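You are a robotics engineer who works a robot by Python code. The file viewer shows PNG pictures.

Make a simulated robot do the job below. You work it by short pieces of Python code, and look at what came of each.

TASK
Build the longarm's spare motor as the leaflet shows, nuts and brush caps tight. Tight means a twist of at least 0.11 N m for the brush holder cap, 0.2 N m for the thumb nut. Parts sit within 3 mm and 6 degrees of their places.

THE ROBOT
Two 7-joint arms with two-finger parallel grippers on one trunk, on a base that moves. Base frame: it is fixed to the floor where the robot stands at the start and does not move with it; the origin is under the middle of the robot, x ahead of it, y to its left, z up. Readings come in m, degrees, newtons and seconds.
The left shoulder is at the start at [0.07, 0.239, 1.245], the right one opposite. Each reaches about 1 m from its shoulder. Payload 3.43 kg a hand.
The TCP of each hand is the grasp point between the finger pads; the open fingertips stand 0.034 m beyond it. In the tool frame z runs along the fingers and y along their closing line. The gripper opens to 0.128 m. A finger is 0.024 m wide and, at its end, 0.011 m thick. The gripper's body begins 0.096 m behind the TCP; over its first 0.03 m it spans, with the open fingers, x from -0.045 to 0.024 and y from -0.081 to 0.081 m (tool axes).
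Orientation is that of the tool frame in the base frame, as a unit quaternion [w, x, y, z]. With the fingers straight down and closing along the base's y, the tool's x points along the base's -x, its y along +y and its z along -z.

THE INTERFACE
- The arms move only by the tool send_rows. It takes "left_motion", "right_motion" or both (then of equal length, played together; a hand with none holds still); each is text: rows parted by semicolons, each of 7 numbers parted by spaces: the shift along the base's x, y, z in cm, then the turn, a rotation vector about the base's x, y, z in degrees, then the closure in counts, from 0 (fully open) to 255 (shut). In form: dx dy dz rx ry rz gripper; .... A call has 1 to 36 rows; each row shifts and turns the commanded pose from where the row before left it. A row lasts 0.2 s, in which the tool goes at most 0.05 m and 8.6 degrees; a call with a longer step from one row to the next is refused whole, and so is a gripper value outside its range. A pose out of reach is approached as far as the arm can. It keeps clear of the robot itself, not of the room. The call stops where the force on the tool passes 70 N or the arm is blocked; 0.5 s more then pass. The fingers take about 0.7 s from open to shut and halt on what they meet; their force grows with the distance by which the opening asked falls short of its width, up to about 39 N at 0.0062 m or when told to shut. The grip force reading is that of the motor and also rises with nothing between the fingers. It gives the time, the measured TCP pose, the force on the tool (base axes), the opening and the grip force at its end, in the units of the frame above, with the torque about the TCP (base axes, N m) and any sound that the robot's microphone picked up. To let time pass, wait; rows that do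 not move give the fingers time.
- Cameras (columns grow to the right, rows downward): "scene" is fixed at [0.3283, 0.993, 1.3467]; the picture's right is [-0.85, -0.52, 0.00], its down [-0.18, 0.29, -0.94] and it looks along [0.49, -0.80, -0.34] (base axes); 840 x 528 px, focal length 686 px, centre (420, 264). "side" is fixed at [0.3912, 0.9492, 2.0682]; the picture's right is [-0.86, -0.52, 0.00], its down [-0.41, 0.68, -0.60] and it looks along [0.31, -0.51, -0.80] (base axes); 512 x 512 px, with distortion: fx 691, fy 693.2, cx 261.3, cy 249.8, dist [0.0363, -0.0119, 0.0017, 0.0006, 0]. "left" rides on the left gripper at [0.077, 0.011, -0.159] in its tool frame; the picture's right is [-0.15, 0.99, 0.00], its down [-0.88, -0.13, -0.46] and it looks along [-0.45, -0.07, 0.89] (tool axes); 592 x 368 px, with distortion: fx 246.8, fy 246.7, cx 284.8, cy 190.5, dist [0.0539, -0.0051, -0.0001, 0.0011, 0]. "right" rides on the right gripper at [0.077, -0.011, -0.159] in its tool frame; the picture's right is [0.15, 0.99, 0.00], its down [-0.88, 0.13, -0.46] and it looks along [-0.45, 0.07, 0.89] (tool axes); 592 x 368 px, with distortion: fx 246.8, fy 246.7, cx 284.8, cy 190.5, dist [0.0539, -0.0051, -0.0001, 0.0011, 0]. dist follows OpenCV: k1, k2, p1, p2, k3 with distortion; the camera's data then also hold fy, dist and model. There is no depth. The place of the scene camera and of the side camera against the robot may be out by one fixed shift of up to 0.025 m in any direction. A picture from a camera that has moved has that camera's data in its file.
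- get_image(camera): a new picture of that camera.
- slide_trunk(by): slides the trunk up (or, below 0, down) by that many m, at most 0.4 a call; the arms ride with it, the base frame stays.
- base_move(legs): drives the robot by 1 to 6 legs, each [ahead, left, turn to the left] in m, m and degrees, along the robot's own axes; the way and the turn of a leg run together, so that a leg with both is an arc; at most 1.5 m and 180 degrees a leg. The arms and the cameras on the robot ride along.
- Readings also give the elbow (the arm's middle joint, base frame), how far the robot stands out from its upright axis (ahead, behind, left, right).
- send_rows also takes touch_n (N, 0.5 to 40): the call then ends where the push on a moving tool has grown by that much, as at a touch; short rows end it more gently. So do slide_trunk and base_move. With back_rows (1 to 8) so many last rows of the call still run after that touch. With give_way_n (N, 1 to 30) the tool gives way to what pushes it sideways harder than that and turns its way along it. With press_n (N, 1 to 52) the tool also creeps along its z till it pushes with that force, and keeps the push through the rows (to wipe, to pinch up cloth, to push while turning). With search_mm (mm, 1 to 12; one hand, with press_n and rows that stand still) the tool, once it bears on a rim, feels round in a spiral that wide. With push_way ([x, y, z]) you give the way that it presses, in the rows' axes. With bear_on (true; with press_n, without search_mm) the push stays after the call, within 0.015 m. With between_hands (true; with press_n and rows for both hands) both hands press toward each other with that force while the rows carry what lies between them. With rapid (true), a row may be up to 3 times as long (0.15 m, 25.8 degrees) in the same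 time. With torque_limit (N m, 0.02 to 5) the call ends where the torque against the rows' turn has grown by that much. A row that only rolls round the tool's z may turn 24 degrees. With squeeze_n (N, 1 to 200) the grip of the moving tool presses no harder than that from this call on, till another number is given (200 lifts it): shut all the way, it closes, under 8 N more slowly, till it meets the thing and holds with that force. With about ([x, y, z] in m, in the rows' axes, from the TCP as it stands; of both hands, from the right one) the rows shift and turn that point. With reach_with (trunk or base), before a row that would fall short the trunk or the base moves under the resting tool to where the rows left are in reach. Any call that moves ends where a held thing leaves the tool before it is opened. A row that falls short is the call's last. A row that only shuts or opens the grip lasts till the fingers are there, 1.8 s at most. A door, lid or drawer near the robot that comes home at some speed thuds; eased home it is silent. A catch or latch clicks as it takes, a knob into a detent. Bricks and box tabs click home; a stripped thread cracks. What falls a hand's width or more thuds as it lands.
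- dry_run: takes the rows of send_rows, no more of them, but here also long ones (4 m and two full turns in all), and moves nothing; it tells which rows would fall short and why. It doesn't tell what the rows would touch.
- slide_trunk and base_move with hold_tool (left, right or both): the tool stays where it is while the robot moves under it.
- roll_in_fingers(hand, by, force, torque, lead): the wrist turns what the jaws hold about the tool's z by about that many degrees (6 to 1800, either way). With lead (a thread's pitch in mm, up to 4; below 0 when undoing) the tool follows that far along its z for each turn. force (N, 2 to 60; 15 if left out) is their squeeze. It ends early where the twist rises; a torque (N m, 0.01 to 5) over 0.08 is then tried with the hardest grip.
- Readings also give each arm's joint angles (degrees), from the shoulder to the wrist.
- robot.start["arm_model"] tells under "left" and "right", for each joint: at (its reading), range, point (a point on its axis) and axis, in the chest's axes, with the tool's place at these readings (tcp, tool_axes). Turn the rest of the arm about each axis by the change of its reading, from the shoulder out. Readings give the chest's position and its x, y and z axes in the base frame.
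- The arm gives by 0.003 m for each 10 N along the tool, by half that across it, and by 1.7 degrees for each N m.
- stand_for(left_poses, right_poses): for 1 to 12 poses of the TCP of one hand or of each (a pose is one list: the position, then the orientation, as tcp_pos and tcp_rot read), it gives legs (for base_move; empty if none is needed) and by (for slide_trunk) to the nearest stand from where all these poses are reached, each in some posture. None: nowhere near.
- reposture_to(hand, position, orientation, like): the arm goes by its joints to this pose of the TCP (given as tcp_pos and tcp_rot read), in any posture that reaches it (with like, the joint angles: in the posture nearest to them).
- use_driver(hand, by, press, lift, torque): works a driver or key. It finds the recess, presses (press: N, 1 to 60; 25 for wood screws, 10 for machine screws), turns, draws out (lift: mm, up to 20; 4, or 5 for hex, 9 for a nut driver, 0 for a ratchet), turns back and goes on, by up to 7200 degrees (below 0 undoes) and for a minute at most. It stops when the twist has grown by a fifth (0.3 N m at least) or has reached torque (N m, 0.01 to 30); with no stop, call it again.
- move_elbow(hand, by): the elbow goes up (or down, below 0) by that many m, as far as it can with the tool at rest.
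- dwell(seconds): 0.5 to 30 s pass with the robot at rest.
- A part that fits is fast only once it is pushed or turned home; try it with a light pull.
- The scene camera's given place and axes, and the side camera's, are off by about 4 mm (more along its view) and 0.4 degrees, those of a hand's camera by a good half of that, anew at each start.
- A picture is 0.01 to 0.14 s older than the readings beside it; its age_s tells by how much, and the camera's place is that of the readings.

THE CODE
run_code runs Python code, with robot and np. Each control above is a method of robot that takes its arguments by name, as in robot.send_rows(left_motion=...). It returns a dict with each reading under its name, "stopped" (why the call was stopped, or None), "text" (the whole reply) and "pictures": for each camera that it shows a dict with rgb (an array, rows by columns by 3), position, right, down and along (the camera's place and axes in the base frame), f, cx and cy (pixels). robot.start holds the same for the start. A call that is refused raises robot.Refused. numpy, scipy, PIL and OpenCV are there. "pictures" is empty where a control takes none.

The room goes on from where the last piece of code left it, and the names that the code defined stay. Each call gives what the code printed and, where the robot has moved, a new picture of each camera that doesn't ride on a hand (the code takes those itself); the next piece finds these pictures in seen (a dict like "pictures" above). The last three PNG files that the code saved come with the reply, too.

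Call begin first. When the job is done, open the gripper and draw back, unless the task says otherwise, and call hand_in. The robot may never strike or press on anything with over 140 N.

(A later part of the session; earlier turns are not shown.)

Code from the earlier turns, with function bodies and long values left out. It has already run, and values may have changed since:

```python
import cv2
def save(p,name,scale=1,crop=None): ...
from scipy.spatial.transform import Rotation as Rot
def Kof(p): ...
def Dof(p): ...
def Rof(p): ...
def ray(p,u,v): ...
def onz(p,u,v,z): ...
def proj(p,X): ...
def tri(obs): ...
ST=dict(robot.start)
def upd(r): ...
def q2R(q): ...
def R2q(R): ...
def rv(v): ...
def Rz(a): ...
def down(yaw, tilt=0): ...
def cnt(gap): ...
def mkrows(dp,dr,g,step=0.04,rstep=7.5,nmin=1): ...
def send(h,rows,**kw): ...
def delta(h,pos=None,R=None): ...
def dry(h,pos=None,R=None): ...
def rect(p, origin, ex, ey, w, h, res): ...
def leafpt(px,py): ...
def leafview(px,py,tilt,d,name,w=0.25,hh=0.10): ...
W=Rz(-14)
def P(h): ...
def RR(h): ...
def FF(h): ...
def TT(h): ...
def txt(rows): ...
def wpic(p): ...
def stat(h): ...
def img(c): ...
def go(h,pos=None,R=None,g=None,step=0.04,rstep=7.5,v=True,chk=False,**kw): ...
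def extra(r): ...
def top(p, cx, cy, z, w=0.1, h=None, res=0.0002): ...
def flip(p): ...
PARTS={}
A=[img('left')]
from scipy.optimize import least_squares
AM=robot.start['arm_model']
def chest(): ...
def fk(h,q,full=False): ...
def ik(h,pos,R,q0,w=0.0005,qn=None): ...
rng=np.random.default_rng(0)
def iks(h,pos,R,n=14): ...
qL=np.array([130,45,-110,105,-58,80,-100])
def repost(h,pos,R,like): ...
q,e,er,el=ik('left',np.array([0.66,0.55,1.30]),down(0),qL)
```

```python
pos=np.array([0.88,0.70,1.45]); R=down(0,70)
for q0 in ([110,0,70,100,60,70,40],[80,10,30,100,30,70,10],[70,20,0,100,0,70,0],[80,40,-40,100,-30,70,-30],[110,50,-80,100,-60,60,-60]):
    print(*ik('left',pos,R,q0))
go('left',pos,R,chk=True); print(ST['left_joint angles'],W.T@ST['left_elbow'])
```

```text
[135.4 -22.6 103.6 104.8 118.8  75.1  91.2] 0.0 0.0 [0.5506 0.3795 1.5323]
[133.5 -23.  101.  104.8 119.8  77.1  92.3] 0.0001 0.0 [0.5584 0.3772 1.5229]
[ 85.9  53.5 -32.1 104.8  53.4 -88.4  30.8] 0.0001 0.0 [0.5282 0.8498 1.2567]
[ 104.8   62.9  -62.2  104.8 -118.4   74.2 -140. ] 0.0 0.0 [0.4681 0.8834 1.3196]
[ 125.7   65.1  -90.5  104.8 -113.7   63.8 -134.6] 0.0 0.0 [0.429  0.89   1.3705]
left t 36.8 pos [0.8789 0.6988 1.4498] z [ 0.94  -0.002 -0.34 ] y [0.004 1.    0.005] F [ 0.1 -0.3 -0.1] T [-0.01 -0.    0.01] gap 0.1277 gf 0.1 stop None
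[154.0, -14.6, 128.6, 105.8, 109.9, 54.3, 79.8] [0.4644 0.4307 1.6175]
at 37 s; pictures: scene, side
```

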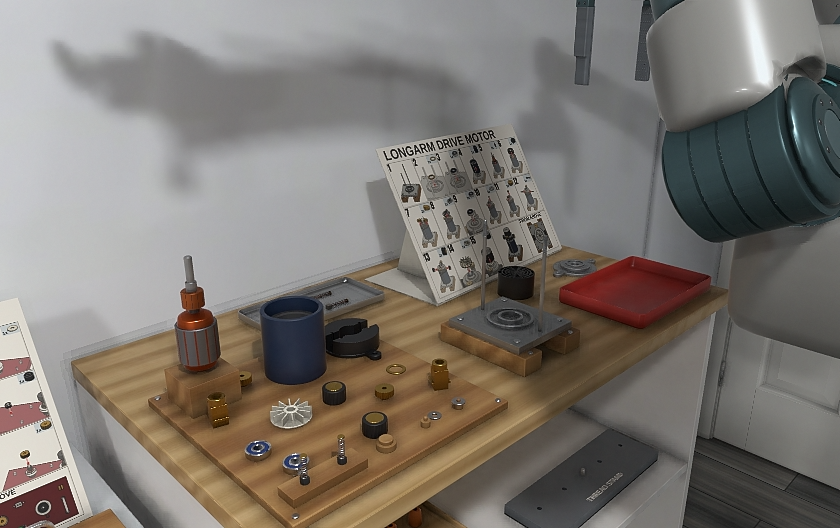

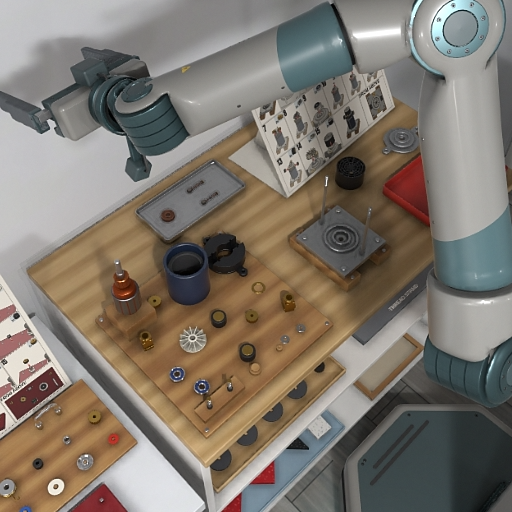

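```python
qa=np.array(ST['left_joint angles']); qm1=np.array([100,5,70,100,70,40,45]); qm=np.array([65,25,0,95,0,20,0]); qm2=np.array([95,50,-60,104,-60,45,-60]); qb=np.array([125.7,65.1,-90.5,104.8,-113.7,63.8,-134.6])
path=[]
for a,b in[(qa,qm1),(qm1,qm),(qm,qm2),(qm2,qb)]:
    for s in(1/3,2/3,1):
        q=a+(b-a)*s; p,R,pts=fk('left',q,True); path.append(q); print(q.round(0),p,R[:,2].round(2),'elb',pts[3].round(2),'wr',pts[5].round(2))
```

```text
[136.  -8. 109. 104.  97.  50.  68.] [0.7936 0.8943 1.3135] [ 0.65  0.38 -0.66] elb [0.56 0.49 1.55] wr [0.64 0.81 1.47]
[118.  -2.  90. 102.  83.  45.  57.] [0.6435 1.0361 1.2697] [ 0.14  0.69 -0.71] elb [0.64 0.54 1.45] wr [0.61 0.87 1.44]
[100.   5.  70. 100.  70.  40.  45.] [0.515  1.0958 1.3432] [-0.36  0.85 -0.39] elb [0.67 0.58 1.33] wr [0.6  0.9  1.44]
[88. 12. 47. 98. 47. 33. 30.] [0.4615 1.0314 1.5513] [-0.65  0.72  0.26] elb [0.67 0.63 1.26] wr [0.61 0.86 1.49]
[77. 18. 23. 97. 23. 27. 15.] [0.5714 0.8596 1.6918] [-0.47  0.31  0.83] elb [0.66 0.66 1.18] wr [0.68 0.79 1.5 ]
[65 25  0 95  0 20  0] [0.7778 0.6552 1.649 ] [ 0.04 -0.18  0.98] elb [0.62 0.7  1.11] wr [0.77 0.7  1.42]
[ 75.  33. -20.  98. -20.  28. -20.] [0.7392 0.4786 1.6497] [-0.04 -0.67  0.74] elb [0.62 0.74 1.18] wr [0.75 0.64 1.47]
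[ 85.  42. -40. 101. -40.  37. -40.] [0.7519 0.3755 1.5551] [ 0.07 -0.96  0.28] elb [0.59 0.78 1.24] wr [0.74 0.6  1.49]
[ 95  50 -60 104 -60  45 -60] [0.8037 0.3828 1.4232] [ 0.32 -0.92 -0.2 ] elb [0.55 0.83 1.29] wr [0.73 0.6  1.47]
[105.  55. -70. 104. -78.  51. -85.] [0.8468 0.4592 1.4066] [ 0.59 -0.71 -0.38] elb [0.52 0.85 1.33] wr [0.71 0.63 1.5 ]
[ 115.   60.  -80.  105.  -96.   58. -110.] [0.8777 0.5704 1.4166] [ 0.82 -0.38 -0.43] elb [0.47 0.87 1.36] wr [0.68 0.66 1.52]
[ 126.   65.  -90.  105. -114.   64. -135.] [0.8796 0.6999 1.4488] [ 0.94  0.   -0.34] elb [0.43 0.89 1.37] wr [0.66 0.7  1.53]
at 37 s; pictures: none, as the robot has not moved
```

```python
for q in path:
    p,R=fk('left',q); repost('left',p,R,q)
go('left',[0.66,0.58,1.22],down(0),chk=True); print(ST['left_joint angles'])
```

```text
left t 38.5 pos [0.7947 0.8935 1.3137] z [ 0.652  0.377 -0.657] y [-0.088  0.899  0.428] F [-0.9 -0.1  0.1] T [-0.02 -0.05  0.  ] gap 0.1277 gf 0.0 stop None
[135.4, -8.7, 107.3, 104.6, 97.2, 51.5, 68.3]
left t 40.2 pos [0.6437 1.0367 1.2688] z [ 0.141  0.687 -0.713] y [0.195 0.686 0.701] F [-0.1  0.4 -0.1] T [ 0.01  0.   -0.01] gap 0.1277 gf 0.1 stop None
[117.5, -1.4, 88.2, 102.5, 84.4, 46.2, 55.3]
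left t 42.2 pos [0.5149 1.0982 1.3423] z [-0.363  0.846 -0.392] y [0.627 0.532 0.569] F [-0.2  0.1 -0.1] T [-0.03 -0.02  0.  ] gap 0.1277 gf 0.0 stop None
[104.1, 4.0, 73.6, 100.6, 65.6, 35.4, 46.3]
left t 46.5 pos [0.4619 1.0323 1.5516] z [-0.649  0.716  0.258] y [0.749 0.661 0.047] F [-1.3  0.1  1. ] T [0.   0.03 0.03] gap 0.1277 gf 0.1 stop None
[127.4, -3.2, 92.8, 98.8, -65.3, 44.0, 117.9]
left t 52.9 pos [0.5725 0.8587 1.6919] z [-0.465  0.31   0.829] y [ 0.254  0.944 -0.21 ] F [-0.8  0.1  0. ] T [ 0.01 -0.01  0.  ] gap 0.1277 gf 0.1 stop None
[145.1, -5.8, 122.2, 97.6, 68.8, -102.2, -94.1]
Traceback (most recent call last):
  File "code19", line 3, in <module>
    p,R=fk('left',q); repost('left',p,R,q)
                      ~~~~~~^^^^^^^^^^^^^^
  File "code16", line 3, in repost
    r=upd(robot.reposture_to(hand=h,position=[float(x) for x in W@np.array(pos,float)],orientation=R2q(W@R),like=[float(x) for x in like])); extra(r); stat(h); print(ST[h+'_joint angles']); return r
          ~~~~~~~~~~~~~~~~~~^^^^^^^^^^^^^^^^^^^^^^^^^^^^^^^^^^^^^^^^^^^^^^^^^^^^^^^^^^^^^^^^^^^^^^^^^^^^^^^^^^^^^^^^^^^^^^^^^^^^^^^^^^^^^^
Refused: it found no way there; nothing moved
at 53 s; pictures: scene, side
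```

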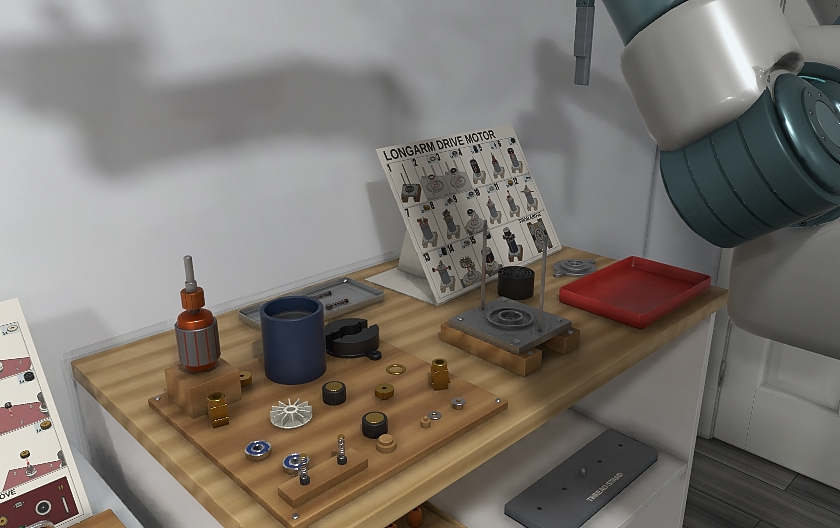

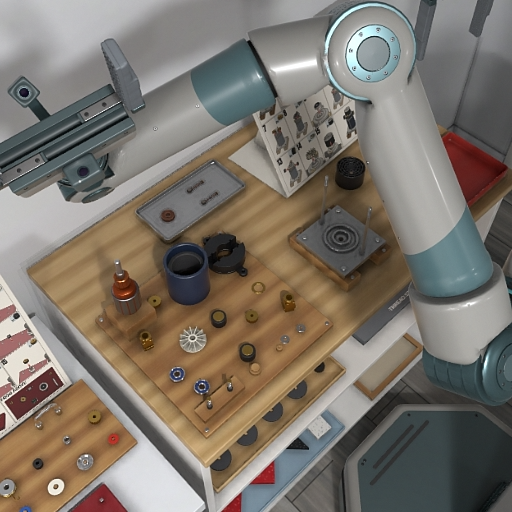

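```python
def tryrep(q):
    p,R,pts=fk('left',q,True); print('try',q,p,R[:,2].round(2),'elb',pts[3].round(2))
    assert p[2]>1.3 and p[0]<1.0
    try: repost('left',p,R,q); return True
    except robot.Refused as e: print('refused',e); return False
for q in ([120,55,-90,40,100,-60,0],[120,55,90,30,-60,-60,0],[120,55,0,20,0,-60,0],[120,55,-90,40,-100,60,-100]):
    p,R,pts=fk('left',np.array(q),True); print(q,p,R[:,2].round(2),'elb',pts[3].round(2),pts[5].round(2))
```

```text
[120, 55, -90, 40, 100, -60, 0] [0.9751 0.9627 1.428 ] [ 0.88 -0.01 -0.48] elb [0.49 0.85 1.38] [0.77 0.97 1.54]
[120, 55, 90, 30, -60, -60, 0] [0.6858 1.3262 1.2896] [ 0.79  0.46 -0.41] elb [0.45 0.88 1.36] [0.5  1.22 1.39]
[120, 55, 0, 20, 0, -60, 0] [0.7396 1.2825 1.4852] [ 0.7   0.63 -0.34] elb [0.45 0.87 1.4 ] [0.57 1.13 1.56]
[120, 55, -90, 40, -100, 60, -100] [0.9591 1.0312 1.419 ] [ 0.81  0.28 -0.52] elb [0.49 0.85 1.38] [0.77 0.97 1.54]
at 53 s; pictures: none, as the robot has not moved
```

```python
tryrep(np.array([125,45,90,25,-60,-60,0]))
tryrep(np.array([125,55,-90,35,100,-60,0]))
```

```text
try [125  45  90  25 -60 -60   0] [0.819  1.2225 1.4238] [ 0.9   0.32 -0.28] elb [0.49 0.84 1.41]
left t 57.0 pos [0.819 1.225 1.423] z [ 0.905  0.319 -0.281] y [-0.377  0.295 -0.878] F [-0.2 -0.4 -0.2] T [ 0.02  0.03 -0.02] gap 0.1277 gf 0.2 stop None
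[124.4, 43.7, 86.5, 28.4, -55.4, -62.4, -1.3]
try [125  55 -90  35 100 -60   0] [0.9475 1.0028 1.4838] [ 0.92  0.03 -0.4 ] elb [0.48 0.85 1.4 ]
left t 64.6 pos [0.947  1.004  1.4846] z [ 0.916  0.031 -0.401] y [-0.179  0.925 -0.336] F [-0.6  0.5  0.2] T [0.02 0.   0.  ] gap 0.1277 gf 0.0 stop None
[127.8, 55.6, -95.3, 36.6, 102.8, -59.2, 1.0]
at 65 s; pictures: scene, side
```

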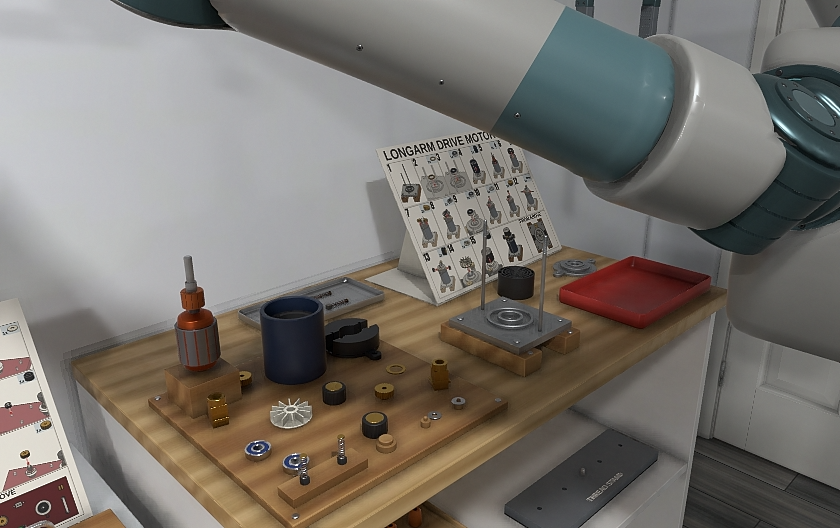

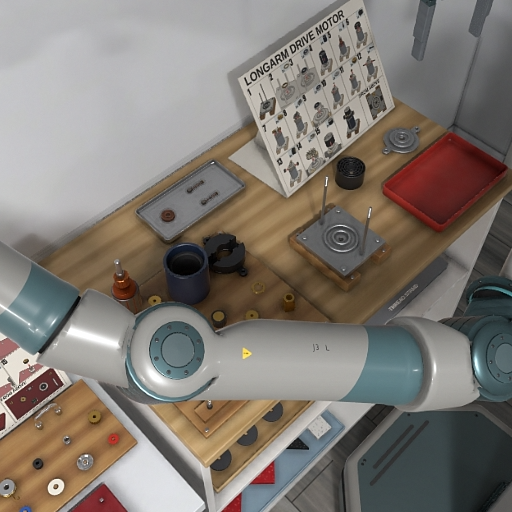

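```python
go('left',[0.70,0.62,1.22],down(0),chk=True); print(ST['left_joint angles'])
for pos,yaw in [([0.66,0.56,1.0],0),([0.66,0.46,0.99],0),([0.76,0.50,1.02],0)]:
    go('left',pos,down(yaw),chk=True); A.append(img('left')); print(ST['left_joint angles'])
save(flip(A[1]),'a.png',2.5); save(flip(A[3]),'b.png',2.5); save(flip(A[4]),'c.png',2.5)
```

```text
left t 68.8 pos [0.7005 0.6198 1.2193] z [ 0.002  0.    -1.   ] y [-0.004  1.     0.   ] F [-0.5 -0.6  0.3] T [-0.   -0.03  0.03] gap 0.1277 gf 0.1 stop None
[131.5, 56.8, -111.1, 110.6, 115.1, -96.0, 51.0]
left t 70.5 pos [0.6587 0.5599 1.0018] z [ 0.    -0.002 -1.   ] y [ 0.004  1.    -0.002] F [ 0.1 -0.9 -0.3] T [0.   0.   0.01] gap 0.1277 gf 0.0 stop None
[113.0, 55.0, -120.5, 129.1, 93.1, -72.9, 69.8]
left t 71.8 pos [0.6599 0.4596 0.9873] z [-0.002  0.002 -1.   ] y [-0.006  1.     0.002] F [-0.  -0.3  0. ] T [ 0.02  0.03 -0.01] gap 0.1277 gf 0.2 stop None
[108.3, 40.0, -117.1, 128.2, 91.9, -69.8, 84.7]
left t 72.9 pos [0.7618 0.4996 1.0213] z [-0.003 -0.006 -1.   ] y [ 0.006  1.    -0.006] F [ 0.5 -0.1  0.2] T [0.01 0.07 0.  ] gap 0.1277 gf 0.0 stop None
[109.9, 41.5, -115.4, 110.1, 100.3, -73.6, 63.5]
at 73 s; pictures: scene, side, a.png, b.png, c.png
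```

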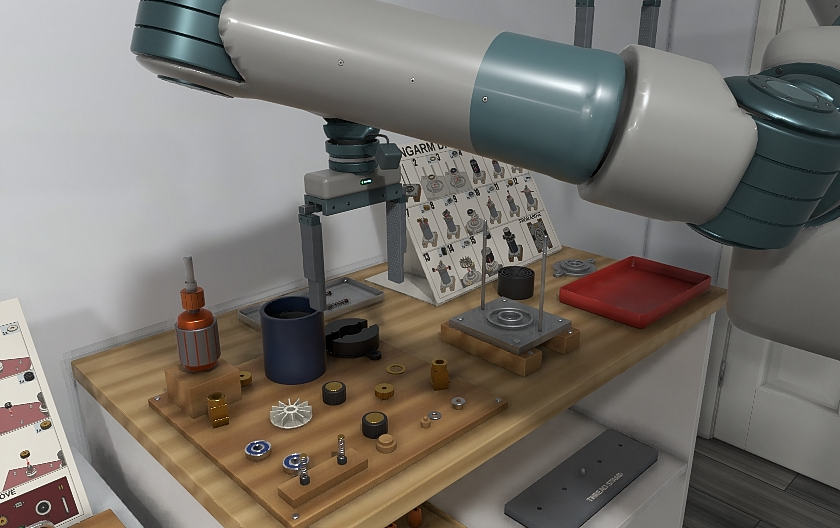

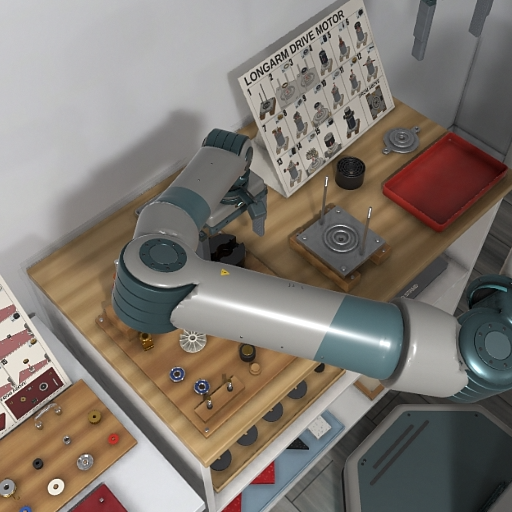

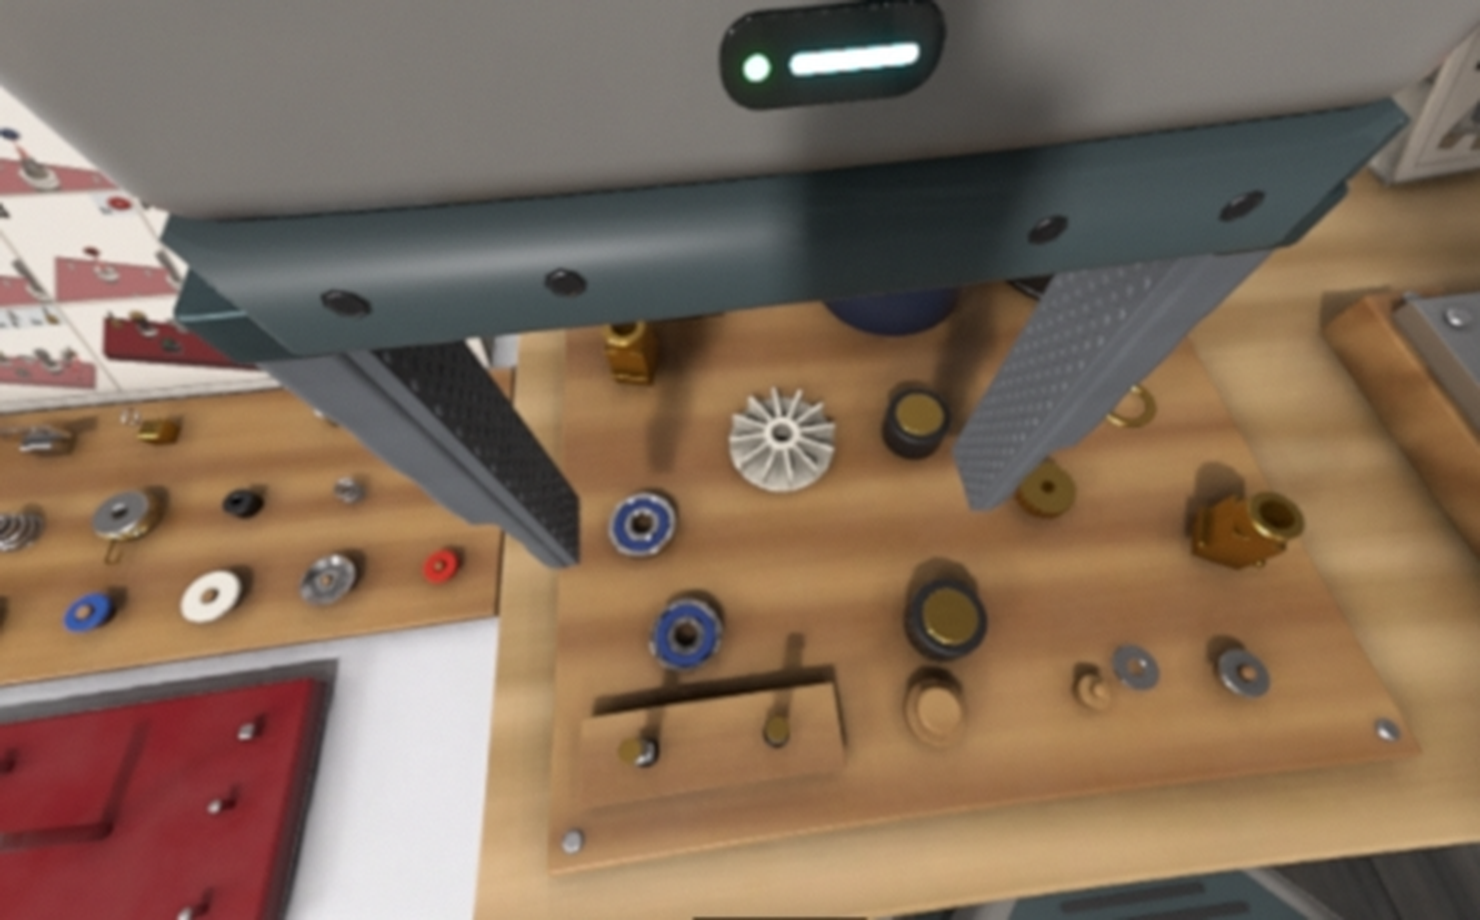

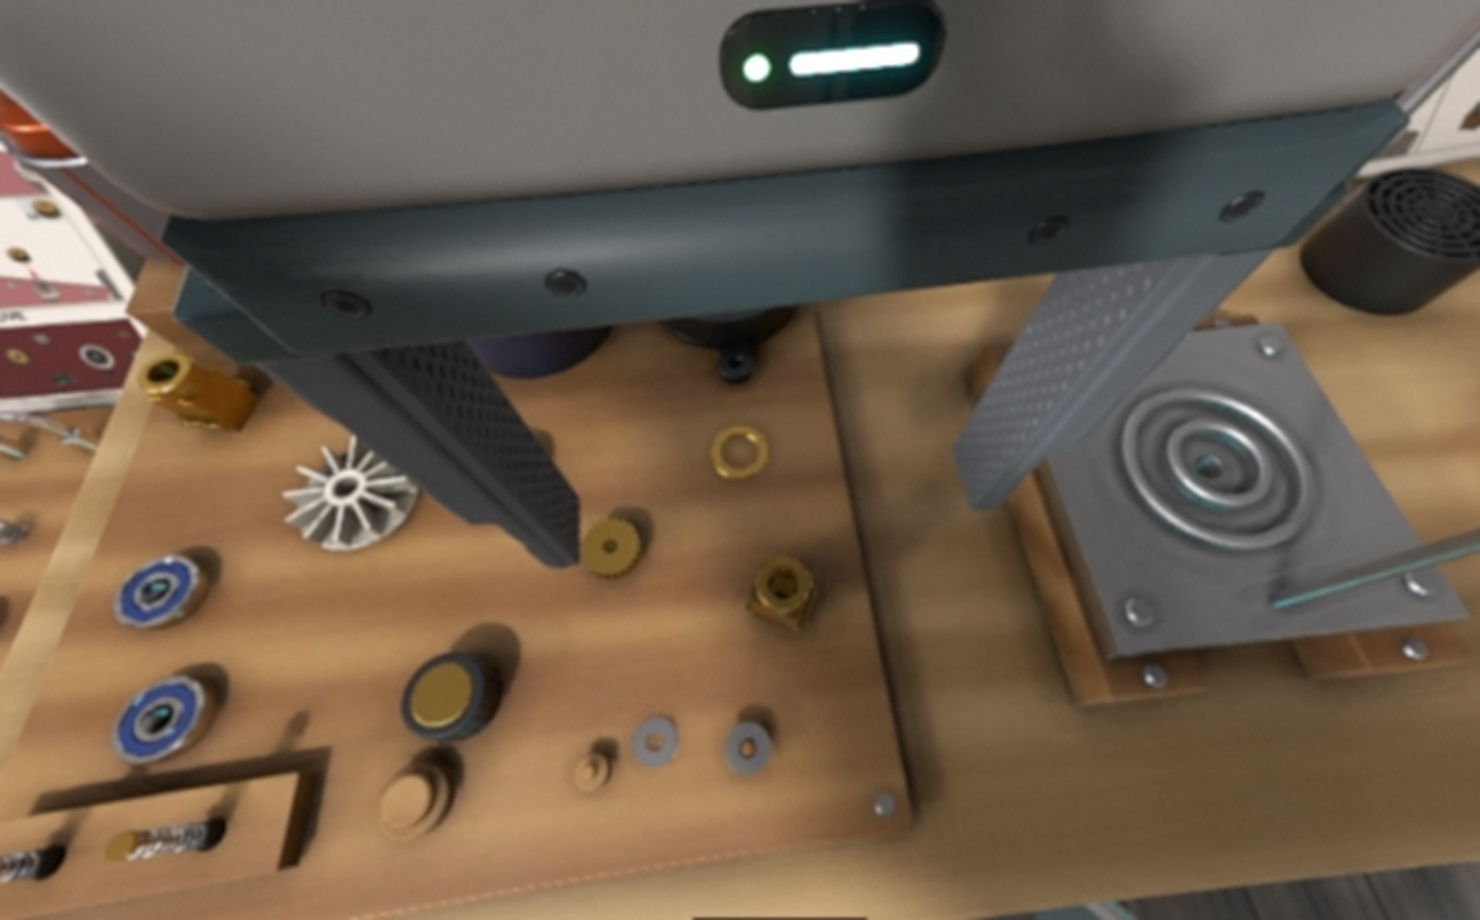

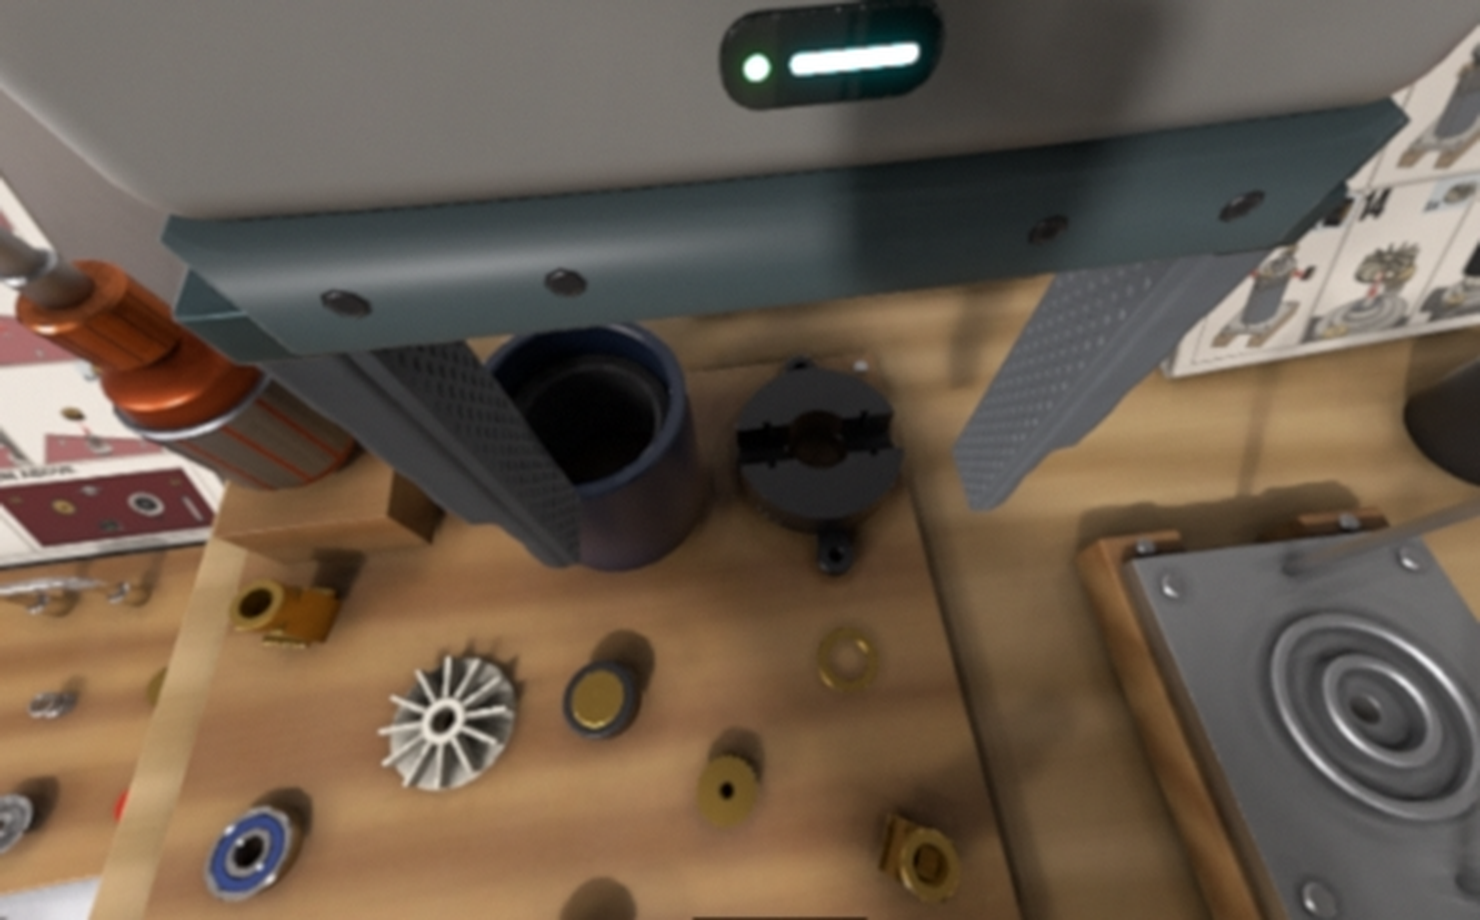

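```python
CAL=[]
go('left',[0.66,0.55,1.0],down(0),v=False)
plan=[([0.66,0.55,0.97],0,0,0),([0.66,0.55,0.97],40,0,0),([0.66,0.53,0.97],85,0,0),([0.66,0.55,0.97],130,0,0),([0.66,0.55,0.97],175,0,0),([0.66,0.53,1.0],85,20,0),([0.66,0.55,0.97],0,25,0),([0.68,0.55,0.99],0,0,20),([0.68,0.55,0.99],0,0,-20),([0.66,0.55,0.97],-40,0,0),([0.66,0.56,0.97],-80,0,0),([0.68,0.56,1.0],-40,-15,0),([0.70,0.55,1.08],0,0,0)]
for pos,yaw,tl,ro in plan:
    R=rv([ro,0,0])@down(yaw,tl)
    try:
        go('left',pos,R,chk=True,v=False); CAL.append(img('left')); print(yaw,ST['left_joint angles'],P('left'))
    except Exception as e: print(yaw,e)
save(np.vstack([np.hstack([flip(p) for p in (CAL*2)[i:i+3]]) for i in(0,3,6,9)]),'a.png')
```

```text
0 [109.0, 52.9, -121.3, 128.2, 89.4, -70.8, 72.4] [0.6613 0.5506 0.9706]
40 [108.8, 53.1, -120.9, 128.6, 89.0, -70.9, 112.2] [0.6599 0.5512 0.9686]
85 [107.1, 50.4, -119.0, 128.9, 88.2, -71.0, 161.1] [0.6604 0.5274 0.971 ]
130 dry run: left hand would fall short: row 3, 4, 5, 6 (row 3: joint 6, 7 at its end (1 is at the shoulder); short by 0.001 m and 3.0 degrees; another posture of the arm reaches the last pose; with reach_with the robot looks for a place from which the rows are in reach)
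175 dry run: left hand would fall short: row 3, 4, 5, 6, 7, 8, 9, 10, 11, 12 (row 3: joint 6, 7 at its end (1 is at the shoulder); short by 0.001 m and 4.0 degrees; another posture of the arm reaches the last pose; with reach_with the robot looks for a place from which the rows are in reach)
85 [112.5, 37.1, -122.2, 129.5, 89.9, -84.8, 172.5] [0.6588 0.5302 0.9996]
0 dry run: left hand would fall short: row 10 (row 10: joint 4 at its end (1 is at the shoulder); short by 0.002 m and 4.0 degrees; the last pose is in reach with the trunk moved by 0.05 m; with reach_with the robot looks for a place from which the rows are in reach)
0 [111.5, 38.8, -123.9, 124.7, 89.6, -84.2, 81.0] [0.6807 0.5514 0.9916]
0 [105.8, 63.7, -115.7, 122.7, 101.6, -60.2, 53.1] [0.6795 0.55   0.9863]
-40 [106.7, 53.9, -118.4, 128.7, 88.2, -72.4, 32.5] [0.6594 0.5507 0.9721]
-80 [108.0, 54.8, -119.9, 128.2, 88.9, -71.9, -9.3] [0.6609 0.5606 0.9684]
-40 [110.1, 45.0, -120.1, 117.0, 102.5, -83.1, 25.7] [0.6801 0.5598 1.0007]
0 [120.9, 50.8, -118.3, 120.5, 104.9, -77.6, 63.3] [0.6994 0.5498 1.0811]
at 92 s; pictures: scene, side, a.png
```

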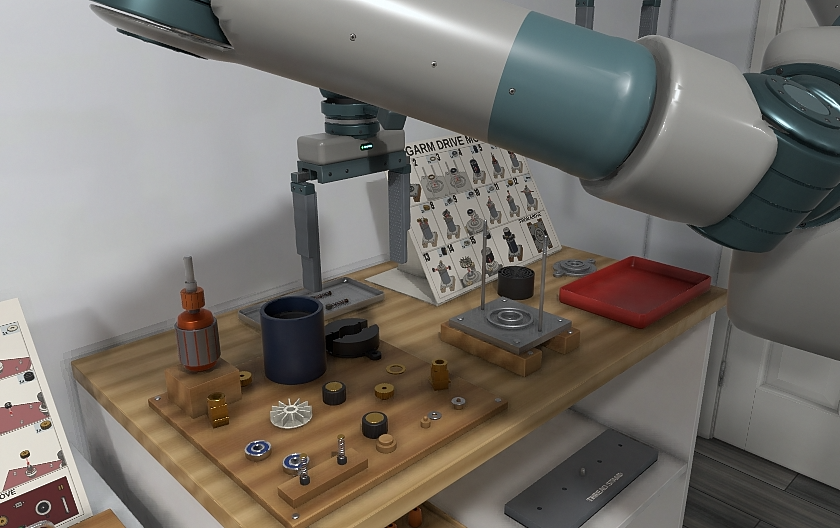

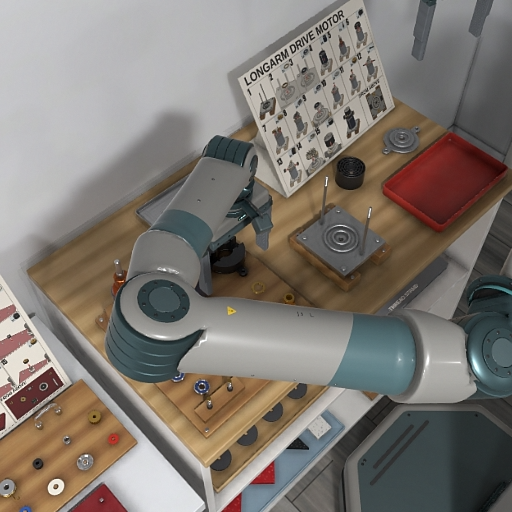

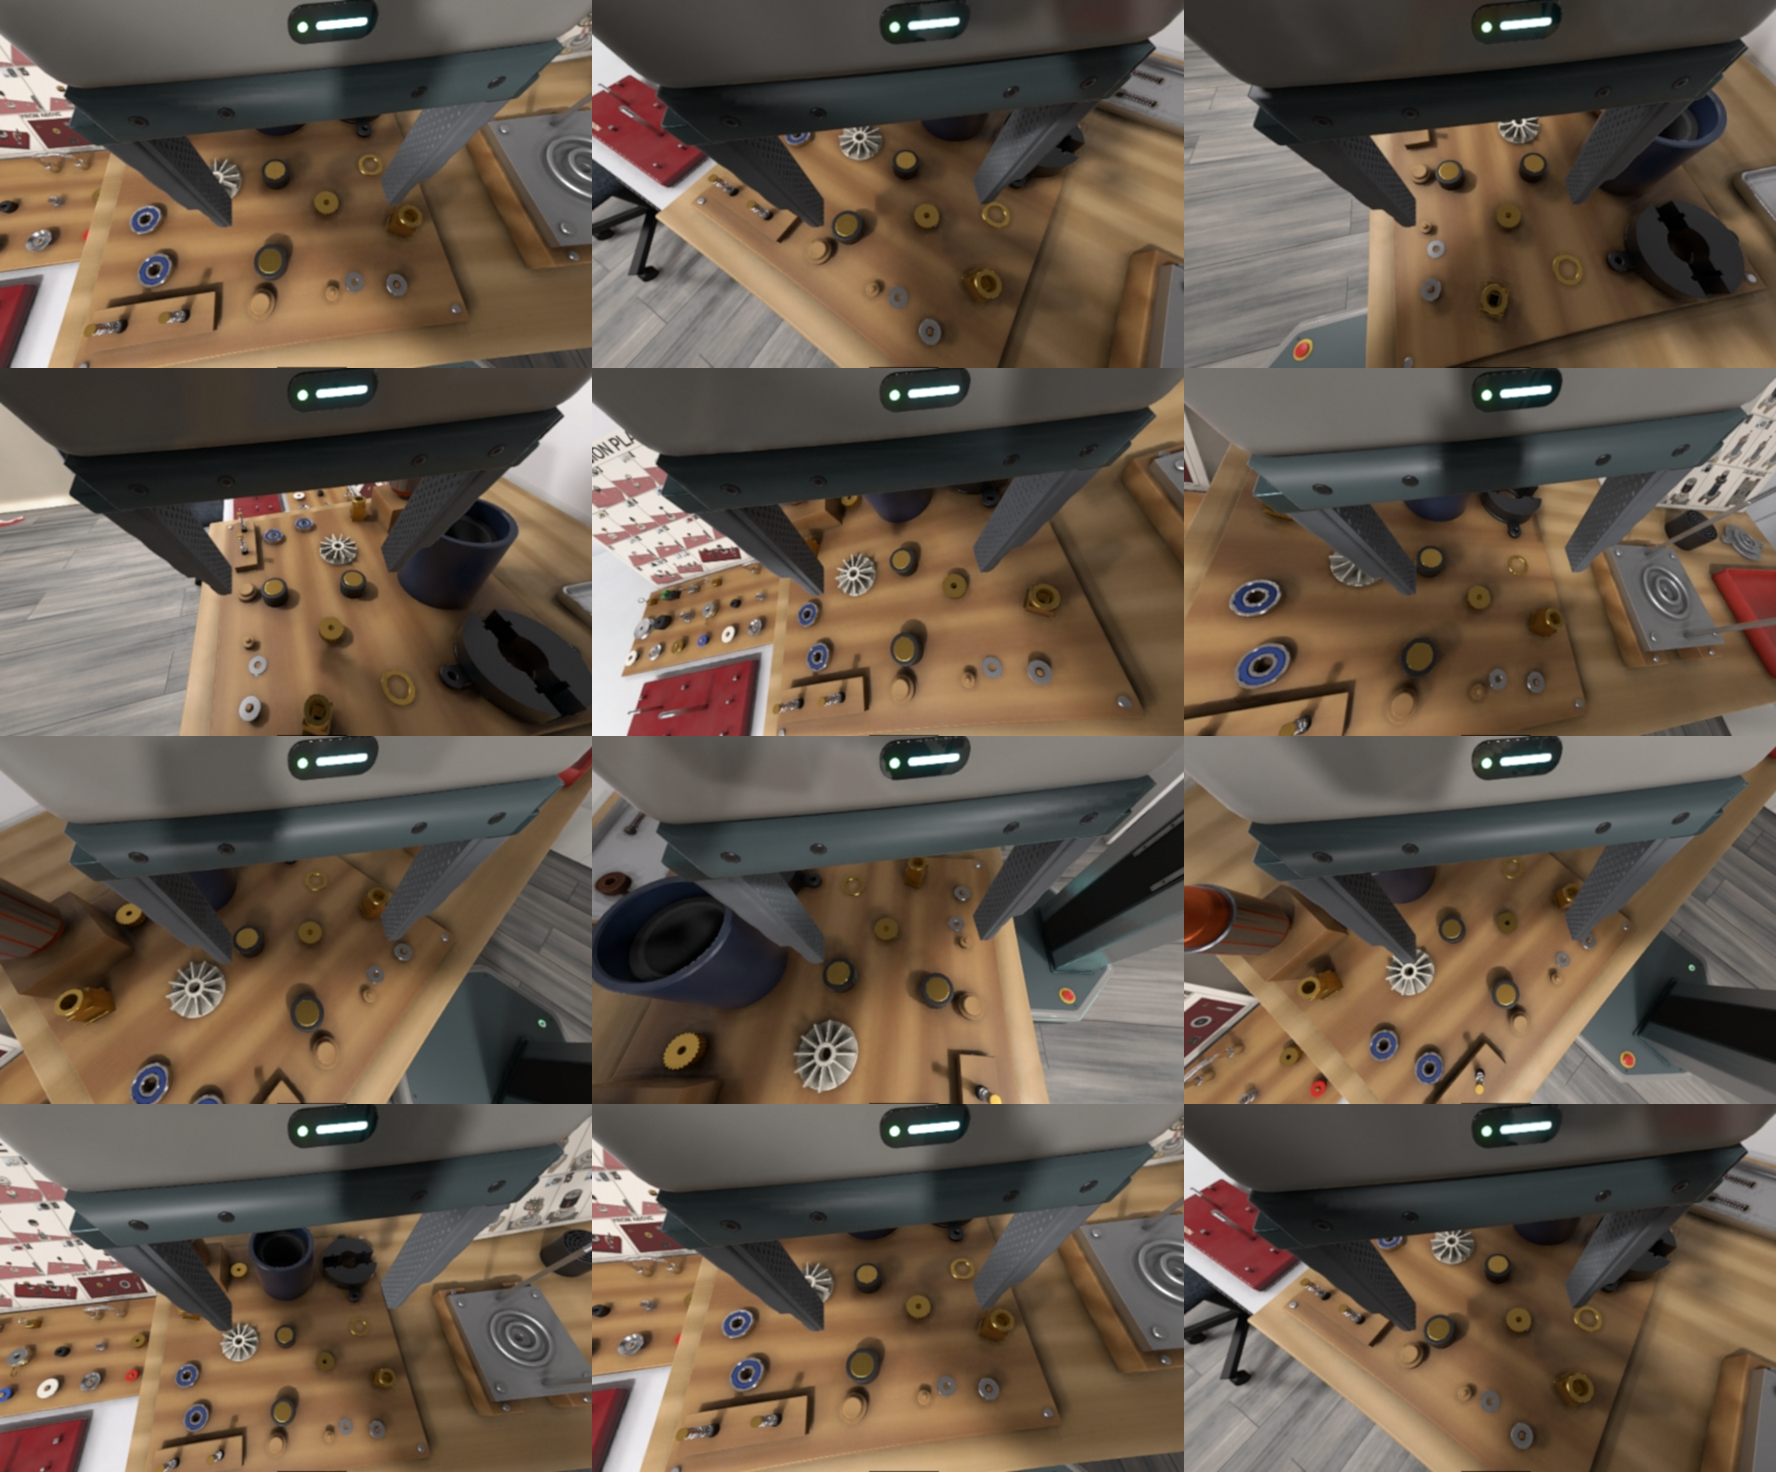

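```python
def uf(X,Y,s=2.5): return 591.5-X/s,367.5-Y/s
ob={'cap1':[(1,919,412),(4,598,698)],'cap2':[(1,950,615),(3,442,694)],'nut1':[(1,1047,487),(3,610,547),(4,727,791)],'wash2':[(1,1135,666),(3,655,741)],'wash1':[(1,1244,672),(3,748,748)],'brg1':[(1,642,523),(3,156,592),(4,249,853)],'brg2':[(1,686,634),(3,157,719)],'fan':[(1,782,433),(3,346,487),(4,442,719)],'shim':[(1,1128,405),(3,739,452),(4,848,659)]}
FT={}
for n,o in ob.items():
    X,e=tri([(A[i],*uf(a,b)) for i,a,b in o]); FT[n]=X; print(n,X,e,X-PARTS[n])
PS=[A[1],A[3],A[4]]+CAL
def tile(p,X,w=0.04,n=130):
    return rect(p,np.array([X[0]+w/2,X[1]+w/2,X[2]]),[0,-1,0],[-1,0,0],w+1e-9,w+1e-9,w/n)
save(np.vstack([np.hstack([tile(p,FT[n]) for p in PS]) for n in FT]),'a.png')
```

```text
cap1 [0.7203 0.5782 0.8882] [0.0, 0.0] [ 0.0001  0.0115 -0.001 ]
cap2 [0.6245 0.5912 0.8895] [0.0004, 0.0004] [-0.0038  0.0142  0.0026]
nut1 [0.6764 0.528  0.8819] [0.0007, 0.0007, 0.0008] [-0.0048  0.0145  0.0012]
wash2 [0.5968 0.5149 0.8707] [0.0004, 0.0004] [-0.0036  0.0136  0.0006]
wash1 [0.5887 0.4782 0.8789] [0.0004, 0.0004] [-0.0061  0.0162  0.0028]
brg1 [0.6877 0.7167 0.8763] [0.0001, 0.0008, 0.0007] [-0.0047  0.0155  0.0016]
brg2 [0.635  0.7005 0.8781] [0.0004, 0.0004] [-0.0053  0.0162  0.0031]
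fan [0.723  0.6456 0.8815] [0.0008, 0.0005, 0.0007] [-0.0031  0.0144  0.0029]
shim [0.7198 0.4652 0.8704] [0.002, 0.0011, 0.0014] [-0.0039  0.0117  0.0009]
at 92 s; pictures: a.png
```

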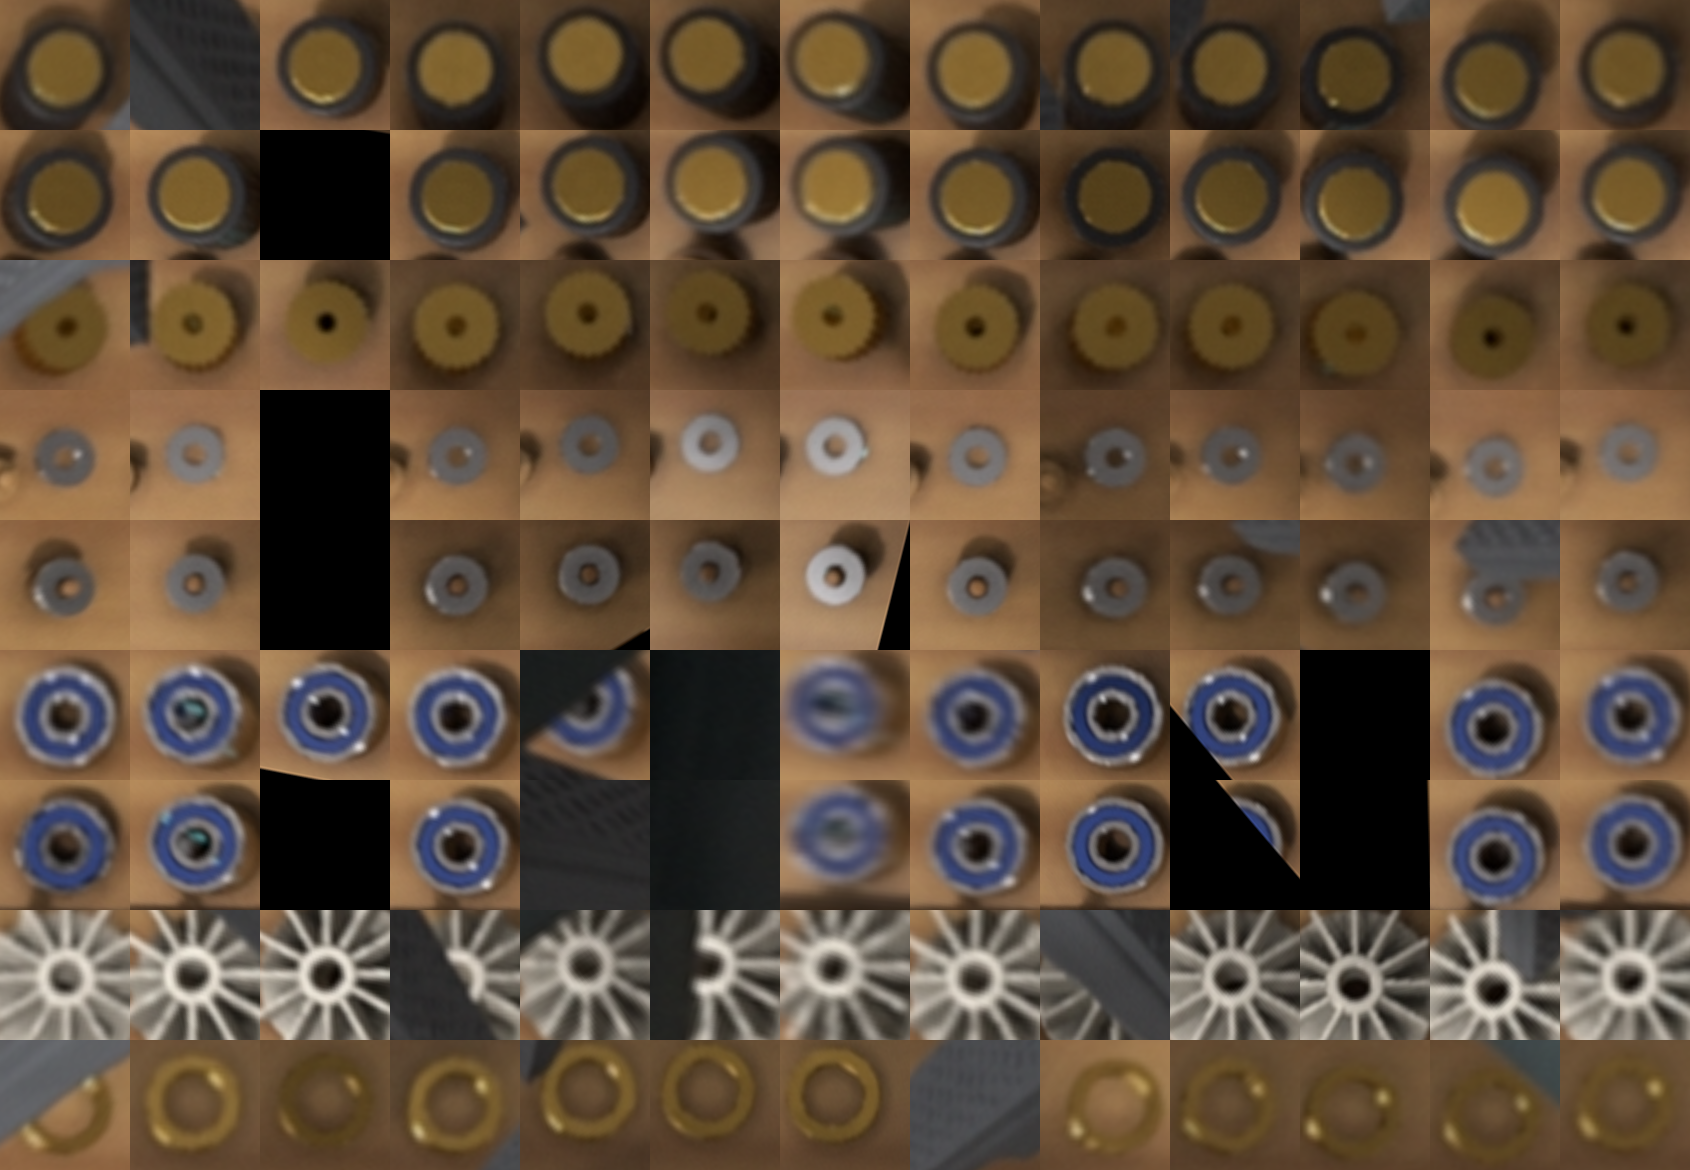

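```python
def ringT(spec,res):
    rmax=max(s[1] for s in spec); n=int(np.ceil(rmax/res)); g=np.arange(-n,n+1)*res; r=np.hypot(*np.meshgrid(g,g))
    T=np.zeros_like(r); M=np.zeros_like(r)
    for a,b,v in spec: m=(r>=a)&(r<b); T[m]=v; M[m]=1
    return cv2.GaussianBlur(T.astype(np.float32),(0,0),0.0004/res),M.astype(np.float32),n
def chan(a,kind):
    a=a.astype(np.float32)+4; R,G,B=a[...,0],a[...,1],a[...,2]
    return {'brass':(R-B)/(R+G+B)*0+(R-B)/100,'grey':B/(R+G+B),'blue':(B-R)/(R+G+B),'lum':(R+G+B)/300,'yel':(G-B)/(R+G+B)+(G-R)/(R+G+B)}[kind].astype(np.float32)
SPEC={'cap':('brass',[(0,.0112,1),(.0112,.014,0)]),'wash':('grey',[(0,.003,0),(.003,.009,1),(.009,.012,0)]),'brg':('blue',[(0.005,.0075,0),(.0075,.012,1),(.012,.0145,0)]),'fan':('lum',[(0,.0045,0),(.0045,.0075,1)]),'shim':('yel',[(0.006,.0098,0),(.0098,.014,1),(.014,.017,0)]),'nut':('lum',[(0,.0028,0),(.0028,.008,1)])}
def match(p,X,spec,srch=0.006,res=0.0001,ex=(0,-1,0),ey=(-1,0,0)):
    kind,sp=spec; T,M,n=ringT(sp,res); m=int(srch/res); N=2*(n+m)+1; w=N*res; ex=np.array(ex,float); ey=np.array(ey,float)
    a=rect(p,X-ex*w/2-ey*w/2,ex,ey,w+res*.01,w+res*.01,res)
    if (a.sum(2)==0).mean()>0.02: return None,0
    c=chan(a,kind); Tz=(T-(T*M).sum()/M.sum())*M
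    num=cv2.matchTemplate(c,Tz,cv2.TM_CCORR); s1=cv2.matchTemplate(c,M,cv2.TM_CCORR); s2=cv2.matchTemplate(c*c,M,cv2.TM_CCORR)
    sc=num/np.sqrt(np.maximum(s2-s1*s1/M.sum(),1e-6)*(Tz*Tz).sum())
    j,i=np.unravel_index(sc.argmax(),sc.shape)
    if min(i,j)==0 or max(i,j)==2*m: return None,0
    return X+ex*(i-m)*res+ey*(j-m)*res,float(sc.max())
def corr(p,x):
    # x: mount correction in the camera's own axes (m, deg)
    q=dict(p); R=Rof(p); U,_,V=np.linalg.svd(R); R=U@V; q['position']=np.array(p['position'])+R@x[:3]; R=R@rv(x[3:6])
    q['right'],q['down'],q['along']=R[:,0],R[:,1],R[:,2]; return q
def spec_of(n): return SPEC[n.rstrip('12LR')]
def collect(PS,FT,x,srch=0.006,thr=0.75):
    O=[]
    for k,p in enumerate(PS):
        pc=corr(p,x)
        for n,X in FT.items():
            Y,s=match(pc,X,spec_of(n),srch)
            if Y is not None and s>thr: O.append((k,n,proj(pc,Y)[0],s))
    return O
def BA(PS,FT,O,x0,fixed=()):
    names=[n for n in FT if n not in fixed and any(o[1]==n for o in O)]
    def f(v):
        x=v[:6]; pcs=[corr(p,x) for p in PS]; X=dict(FT); X.update({n:v[6+3*i:9+3*i] for i,n in enumerate(names)})
        return np.r_[np.concatenate([proj(pcs[k],X[n])[0]-uv for k,n,uv,s in O]),x[:3]/0.003*0.2,x[3:]/0.3*0.2]
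    s=least_squares(f,np.r_[x0,np.concatenate([FT[n] for n in names])] if names else x0,loss='soft_l1',f_scale=0.3,x_scale='jac')
    F=dict(FT); F.update({n:s.x[6+3*i:9+3*i] for i,n in enumerate(names)})
    res=f(s.x)[:-6].reshape(-1,2); return s.x[:6],F,res
XC={'left':np.zeros(6),'right':np.zeros(6)}
F1=dict(FT); x=np.zeros(6)
for it in range(2):
    O=collect(PS,F1,x,0.006 if it==0 else 0.003)
    x,F1,res=BA(PS,F1,O,x); print(len(O),x,'rms',np.sqrt((res**2).mean()),'med',np.median(np.abs(res)))
for n in F1: print(n,F1[n],sum(o[1]==n for o in O),np.sqrt((res[[o[1]==n for o in O]]**2).mean()).round(2))
for k in range(len(PS)): print(k,res[[o[0]==k for o in O]].mean(0).round(2),end='; ')
```

```text
96 [ 0.0029  0.0031 -0.004   0.156   0.0998 -0.1752] rms 0.7396883492333954 med 0.32022672923920936
97 [ 0.0026  0.0033 -0.0042  0.1874  0.1706 -0.1666] rms 0.7480247734433176 med 0.3398621381742828
cap1 [0.7199 0.5814 0.8932] 12 0.66
cap2 [0.6246 0.5936 0.8935] 12 0.74
nut1 [0.6767 0.5307 0.8872] 13 0.7
wash2 [0.5972 0.5169 0.8746] 12 0.83
wash1 [0.5897 0.4801 0.8827] 11 0.97
brg1 [0.687  0.7186 0.8821] 8 0.68
brg2 [0.6346 0.7022 0.8829] 8 0.67
fan [0.7229 0.6488 0.8856] 10 0.75
shim [0.7213 0.4682 0.8743] 11 0.66
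0 [-0.52  0.17]; 1 [-1.34 -0.02]; 2 [ 0.12 -0.61]; 3 [-0.14  0.16]; 4 [ 1.25 -0.83]; 5 [-0.03 -0.39]; 6 [-0.93  0.2 ]; 7 [ 1.24 -0.02]; 8 [0.71 0.56]; 9 [-1.61 -0.64]; 10 [-0.16  0.29]; 11 [0.88 0.14]; 12 [ 0.26 -0.09];
at 92 s; pictures: none, as the robot has not moved
```

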